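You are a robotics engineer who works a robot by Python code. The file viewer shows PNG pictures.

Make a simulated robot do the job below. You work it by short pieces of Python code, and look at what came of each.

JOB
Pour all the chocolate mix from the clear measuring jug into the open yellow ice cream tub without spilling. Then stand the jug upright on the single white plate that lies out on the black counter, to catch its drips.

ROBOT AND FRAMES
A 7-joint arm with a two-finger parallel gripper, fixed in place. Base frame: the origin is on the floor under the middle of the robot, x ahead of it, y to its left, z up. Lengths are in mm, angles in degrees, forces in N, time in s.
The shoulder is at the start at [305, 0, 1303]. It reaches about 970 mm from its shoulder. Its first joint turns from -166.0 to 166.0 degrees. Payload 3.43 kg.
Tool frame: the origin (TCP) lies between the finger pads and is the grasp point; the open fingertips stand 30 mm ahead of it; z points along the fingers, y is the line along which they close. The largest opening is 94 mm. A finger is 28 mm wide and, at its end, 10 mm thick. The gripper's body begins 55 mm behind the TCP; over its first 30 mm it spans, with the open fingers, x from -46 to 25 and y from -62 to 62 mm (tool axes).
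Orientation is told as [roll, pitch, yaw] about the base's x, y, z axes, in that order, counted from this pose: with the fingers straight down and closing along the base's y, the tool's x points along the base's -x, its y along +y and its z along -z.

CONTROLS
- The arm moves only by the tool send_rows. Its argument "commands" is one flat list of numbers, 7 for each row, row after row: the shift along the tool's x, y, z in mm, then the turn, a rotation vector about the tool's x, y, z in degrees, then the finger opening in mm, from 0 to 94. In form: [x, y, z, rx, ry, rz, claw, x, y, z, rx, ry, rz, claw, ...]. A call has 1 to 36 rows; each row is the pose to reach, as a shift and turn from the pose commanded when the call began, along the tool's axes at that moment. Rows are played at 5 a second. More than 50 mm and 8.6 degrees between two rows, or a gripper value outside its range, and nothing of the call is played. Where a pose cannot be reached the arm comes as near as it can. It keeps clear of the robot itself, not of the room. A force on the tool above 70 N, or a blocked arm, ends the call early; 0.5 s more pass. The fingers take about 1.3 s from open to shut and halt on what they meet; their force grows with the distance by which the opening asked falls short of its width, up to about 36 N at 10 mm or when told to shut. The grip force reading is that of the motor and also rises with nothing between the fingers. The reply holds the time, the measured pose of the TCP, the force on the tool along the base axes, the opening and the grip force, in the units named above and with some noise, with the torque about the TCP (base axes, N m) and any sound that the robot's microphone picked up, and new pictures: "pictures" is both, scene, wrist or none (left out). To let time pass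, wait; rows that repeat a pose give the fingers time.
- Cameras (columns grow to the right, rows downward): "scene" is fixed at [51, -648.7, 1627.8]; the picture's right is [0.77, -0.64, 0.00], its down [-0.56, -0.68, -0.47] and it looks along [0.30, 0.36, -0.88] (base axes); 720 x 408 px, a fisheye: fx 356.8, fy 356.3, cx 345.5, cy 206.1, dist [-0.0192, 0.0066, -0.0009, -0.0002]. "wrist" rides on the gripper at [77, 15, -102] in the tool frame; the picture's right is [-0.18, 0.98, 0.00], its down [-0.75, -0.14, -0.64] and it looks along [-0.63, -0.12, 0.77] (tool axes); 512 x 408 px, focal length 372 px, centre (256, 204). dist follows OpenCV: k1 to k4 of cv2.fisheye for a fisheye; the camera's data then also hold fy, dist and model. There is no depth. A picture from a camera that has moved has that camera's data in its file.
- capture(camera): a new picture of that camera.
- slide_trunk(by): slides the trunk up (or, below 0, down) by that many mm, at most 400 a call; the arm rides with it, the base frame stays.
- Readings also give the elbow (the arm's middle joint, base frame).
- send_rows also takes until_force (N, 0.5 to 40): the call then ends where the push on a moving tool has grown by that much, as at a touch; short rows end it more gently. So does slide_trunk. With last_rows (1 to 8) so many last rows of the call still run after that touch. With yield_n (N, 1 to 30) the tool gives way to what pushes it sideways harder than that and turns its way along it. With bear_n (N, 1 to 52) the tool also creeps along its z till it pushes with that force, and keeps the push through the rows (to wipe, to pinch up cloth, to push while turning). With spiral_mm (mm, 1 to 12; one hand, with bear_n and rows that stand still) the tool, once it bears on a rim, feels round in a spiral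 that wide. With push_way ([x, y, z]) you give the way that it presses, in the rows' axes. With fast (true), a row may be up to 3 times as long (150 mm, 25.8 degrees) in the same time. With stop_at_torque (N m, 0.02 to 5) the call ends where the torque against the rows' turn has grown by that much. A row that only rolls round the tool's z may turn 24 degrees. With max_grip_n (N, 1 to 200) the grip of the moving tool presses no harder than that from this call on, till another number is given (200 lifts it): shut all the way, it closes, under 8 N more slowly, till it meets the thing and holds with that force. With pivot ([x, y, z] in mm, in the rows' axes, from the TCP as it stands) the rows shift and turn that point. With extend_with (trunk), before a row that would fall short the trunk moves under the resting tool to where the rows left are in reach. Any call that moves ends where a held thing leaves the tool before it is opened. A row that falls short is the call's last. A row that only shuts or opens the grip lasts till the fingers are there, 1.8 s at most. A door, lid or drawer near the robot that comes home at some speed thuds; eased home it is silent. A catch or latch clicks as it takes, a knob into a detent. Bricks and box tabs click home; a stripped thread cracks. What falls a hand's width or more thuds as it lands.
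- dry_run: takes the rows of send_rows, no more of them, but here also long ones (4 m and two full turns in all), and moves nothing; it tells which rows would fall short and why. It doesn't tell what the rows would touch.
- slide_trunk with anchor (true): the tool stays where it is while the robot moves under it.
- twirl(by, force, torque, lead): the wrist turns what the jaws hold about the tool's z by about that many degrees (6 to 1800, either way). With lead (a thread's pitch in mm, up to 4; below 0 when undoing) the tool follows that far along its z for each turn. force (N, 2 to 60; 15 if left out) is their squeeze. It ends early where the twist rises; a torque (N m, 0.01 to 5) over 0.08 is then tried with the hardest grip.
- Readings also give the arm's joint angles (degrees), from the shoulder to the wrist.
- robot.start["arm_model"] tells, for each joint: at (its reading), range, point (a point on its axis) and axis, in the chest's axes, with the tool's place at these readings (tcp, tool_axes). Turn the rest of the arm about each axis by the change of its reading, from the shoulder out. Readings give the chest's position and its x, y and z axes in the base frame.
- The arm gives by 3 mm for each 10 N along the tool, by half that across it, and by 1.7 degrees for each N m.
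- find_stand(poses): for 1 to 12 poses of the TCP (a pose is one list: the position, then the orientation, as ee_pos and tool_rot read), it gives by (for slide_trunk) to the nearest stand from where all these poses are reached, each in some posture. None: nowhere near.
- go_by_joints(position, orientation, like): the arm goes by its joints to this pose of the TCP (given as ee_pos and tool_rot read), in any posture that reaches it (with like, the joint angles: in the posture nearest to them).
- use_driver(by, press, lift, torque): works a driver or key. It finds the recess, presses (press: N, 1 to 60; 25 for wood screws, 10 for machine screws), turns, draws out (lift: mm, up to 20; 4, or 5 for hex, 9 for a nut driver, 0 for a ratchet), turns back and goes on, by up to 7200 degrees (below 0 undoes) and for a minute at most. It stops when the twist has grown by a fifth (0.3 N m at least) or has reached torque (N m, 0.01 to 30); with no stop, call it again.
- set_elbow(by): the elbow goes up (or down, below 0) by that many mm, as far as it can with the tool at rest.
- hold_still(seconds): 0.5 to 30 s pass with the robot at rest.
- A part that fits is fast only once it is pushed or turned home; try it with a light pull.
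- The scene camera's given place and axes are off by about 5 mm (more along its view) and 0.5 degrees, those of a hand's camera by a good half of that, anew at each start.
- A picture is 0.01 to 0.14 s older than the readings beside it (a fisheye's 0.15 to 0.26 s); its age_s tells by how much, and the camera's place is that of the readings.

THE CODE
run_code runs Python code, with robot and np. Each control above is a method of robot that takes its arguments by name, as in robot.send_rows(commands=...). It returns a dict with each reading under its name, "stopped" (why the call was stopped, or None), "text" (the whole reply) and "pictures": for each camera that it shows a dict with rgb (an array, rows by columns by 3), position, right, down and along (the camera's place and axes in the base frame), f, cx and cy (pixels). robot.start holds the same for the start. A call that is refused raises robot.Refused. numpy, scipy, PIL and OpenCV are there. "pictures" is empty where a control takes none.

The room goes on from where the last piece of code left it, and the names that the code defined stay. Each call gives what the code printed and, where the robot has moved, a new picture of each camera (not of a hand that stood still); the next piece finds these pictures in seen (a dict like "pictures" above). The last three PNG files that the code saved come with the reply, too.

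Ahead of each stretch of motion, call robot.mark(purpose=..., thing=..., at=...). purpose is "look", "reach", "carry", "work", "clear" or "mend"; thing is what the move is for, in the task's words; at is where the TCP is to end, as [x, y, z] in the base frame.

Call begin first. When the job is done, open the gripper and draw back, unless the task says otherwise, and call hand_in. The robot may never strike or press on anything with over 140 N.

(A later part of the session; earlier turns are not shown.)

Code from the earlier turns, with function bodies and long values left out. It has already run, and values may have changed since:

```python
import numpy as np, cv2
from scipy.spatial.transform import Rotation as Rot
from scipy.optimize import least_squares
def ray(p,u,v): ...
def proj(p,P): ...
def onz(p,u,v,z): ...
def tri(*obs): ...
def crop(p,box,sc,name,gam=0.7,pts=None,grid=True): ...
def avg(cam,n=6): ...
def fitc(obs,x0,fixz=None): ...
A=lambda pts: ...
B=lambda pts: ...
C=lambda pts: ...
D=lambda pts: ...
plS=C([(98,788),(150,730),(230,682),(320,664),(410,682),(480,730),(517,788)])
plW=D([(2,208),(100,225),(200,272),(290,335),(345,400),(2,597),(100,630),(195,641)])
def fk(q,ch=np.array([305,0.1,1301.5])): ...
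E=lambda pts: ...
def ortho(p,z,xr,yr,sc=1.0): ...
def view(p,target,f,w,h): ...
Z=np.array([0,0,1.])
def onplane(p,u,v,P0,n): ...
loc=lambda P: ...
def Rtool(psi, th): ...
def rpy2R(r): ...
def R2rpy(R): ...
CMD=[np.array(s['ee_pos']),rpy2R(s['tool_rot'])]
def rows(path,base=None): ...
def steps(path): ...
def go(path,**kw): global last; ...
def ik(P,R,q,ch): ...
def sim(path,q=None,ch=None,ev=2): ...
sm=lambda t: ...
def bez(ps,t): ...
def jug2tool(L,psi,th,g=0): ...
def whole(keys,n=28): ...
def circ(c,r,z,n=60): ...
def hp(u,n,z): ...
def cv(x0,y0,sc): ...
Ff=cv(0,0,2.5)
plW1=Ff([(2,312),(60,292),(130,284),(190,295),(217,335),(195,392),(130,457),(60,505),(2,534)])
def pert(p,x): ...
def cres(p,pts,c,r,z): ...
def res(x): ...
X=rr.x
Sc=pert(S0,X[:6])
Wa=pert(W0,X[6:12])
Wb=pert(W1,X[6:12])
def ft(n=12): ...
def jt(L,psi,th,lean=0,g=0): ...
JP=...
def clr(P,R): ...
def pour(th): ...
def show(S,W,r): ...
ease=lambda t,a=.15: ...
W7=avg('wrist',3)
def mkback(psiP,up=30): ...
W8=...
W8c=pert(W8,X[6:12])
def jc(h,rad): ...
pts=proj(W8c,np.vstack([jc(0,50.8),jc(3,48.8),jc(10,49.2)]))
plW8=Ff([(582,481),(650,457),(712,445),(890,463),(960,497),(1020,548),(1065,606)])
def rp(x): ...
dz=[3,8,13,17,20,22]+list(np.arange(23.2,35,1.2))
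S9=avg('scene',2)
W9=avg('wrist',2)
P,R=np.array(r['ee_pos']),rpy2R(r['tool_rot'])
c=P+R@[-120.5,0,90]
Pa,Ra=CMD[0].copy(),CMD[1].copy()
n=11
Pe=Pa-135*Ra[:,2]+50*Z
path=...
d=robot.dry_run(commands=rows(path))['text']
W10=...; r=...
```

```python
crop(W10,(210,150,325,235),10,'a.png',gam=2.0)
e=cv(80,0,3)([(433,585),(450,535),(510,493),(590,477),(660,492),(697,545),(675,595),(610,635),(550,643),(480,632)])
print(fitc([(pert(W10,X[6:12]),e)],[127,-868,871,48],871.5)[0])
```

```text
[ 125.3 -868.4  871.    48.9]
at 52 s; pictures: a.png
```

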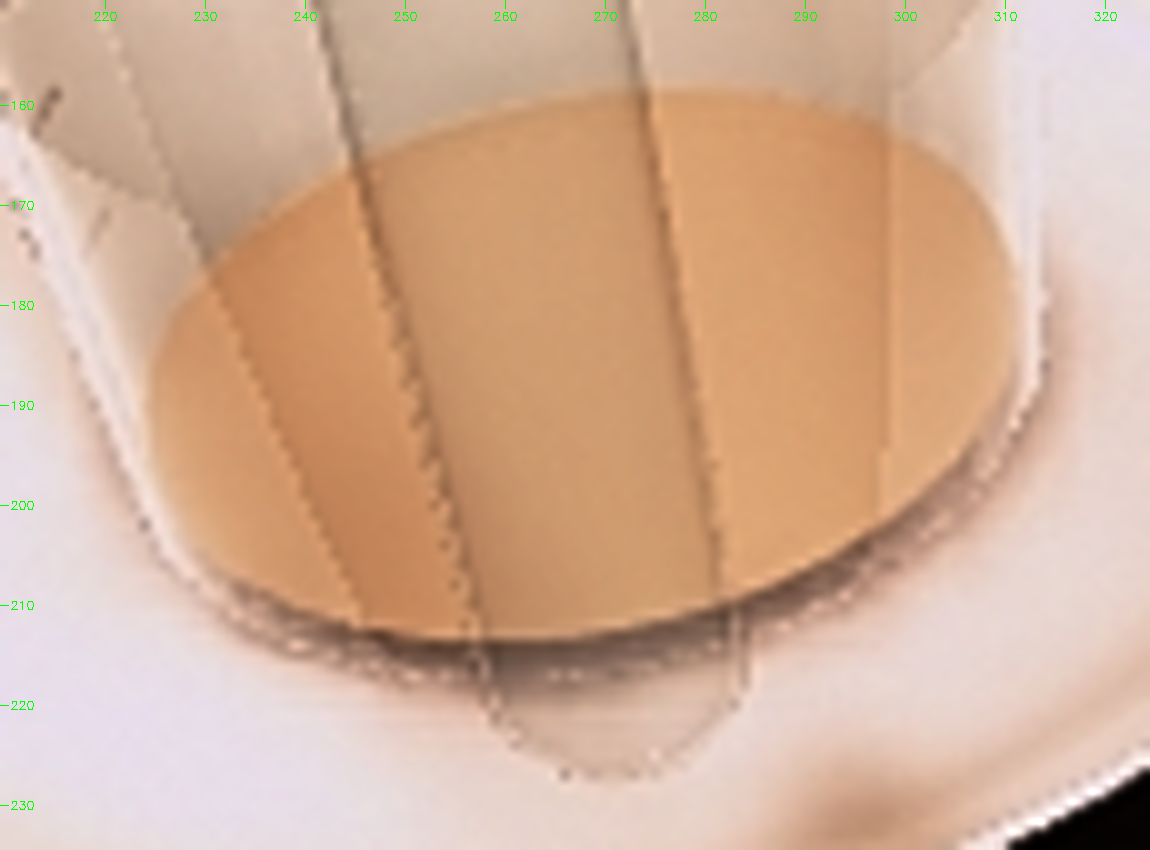

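Request:
hand_in()

```text
Handed in.
```

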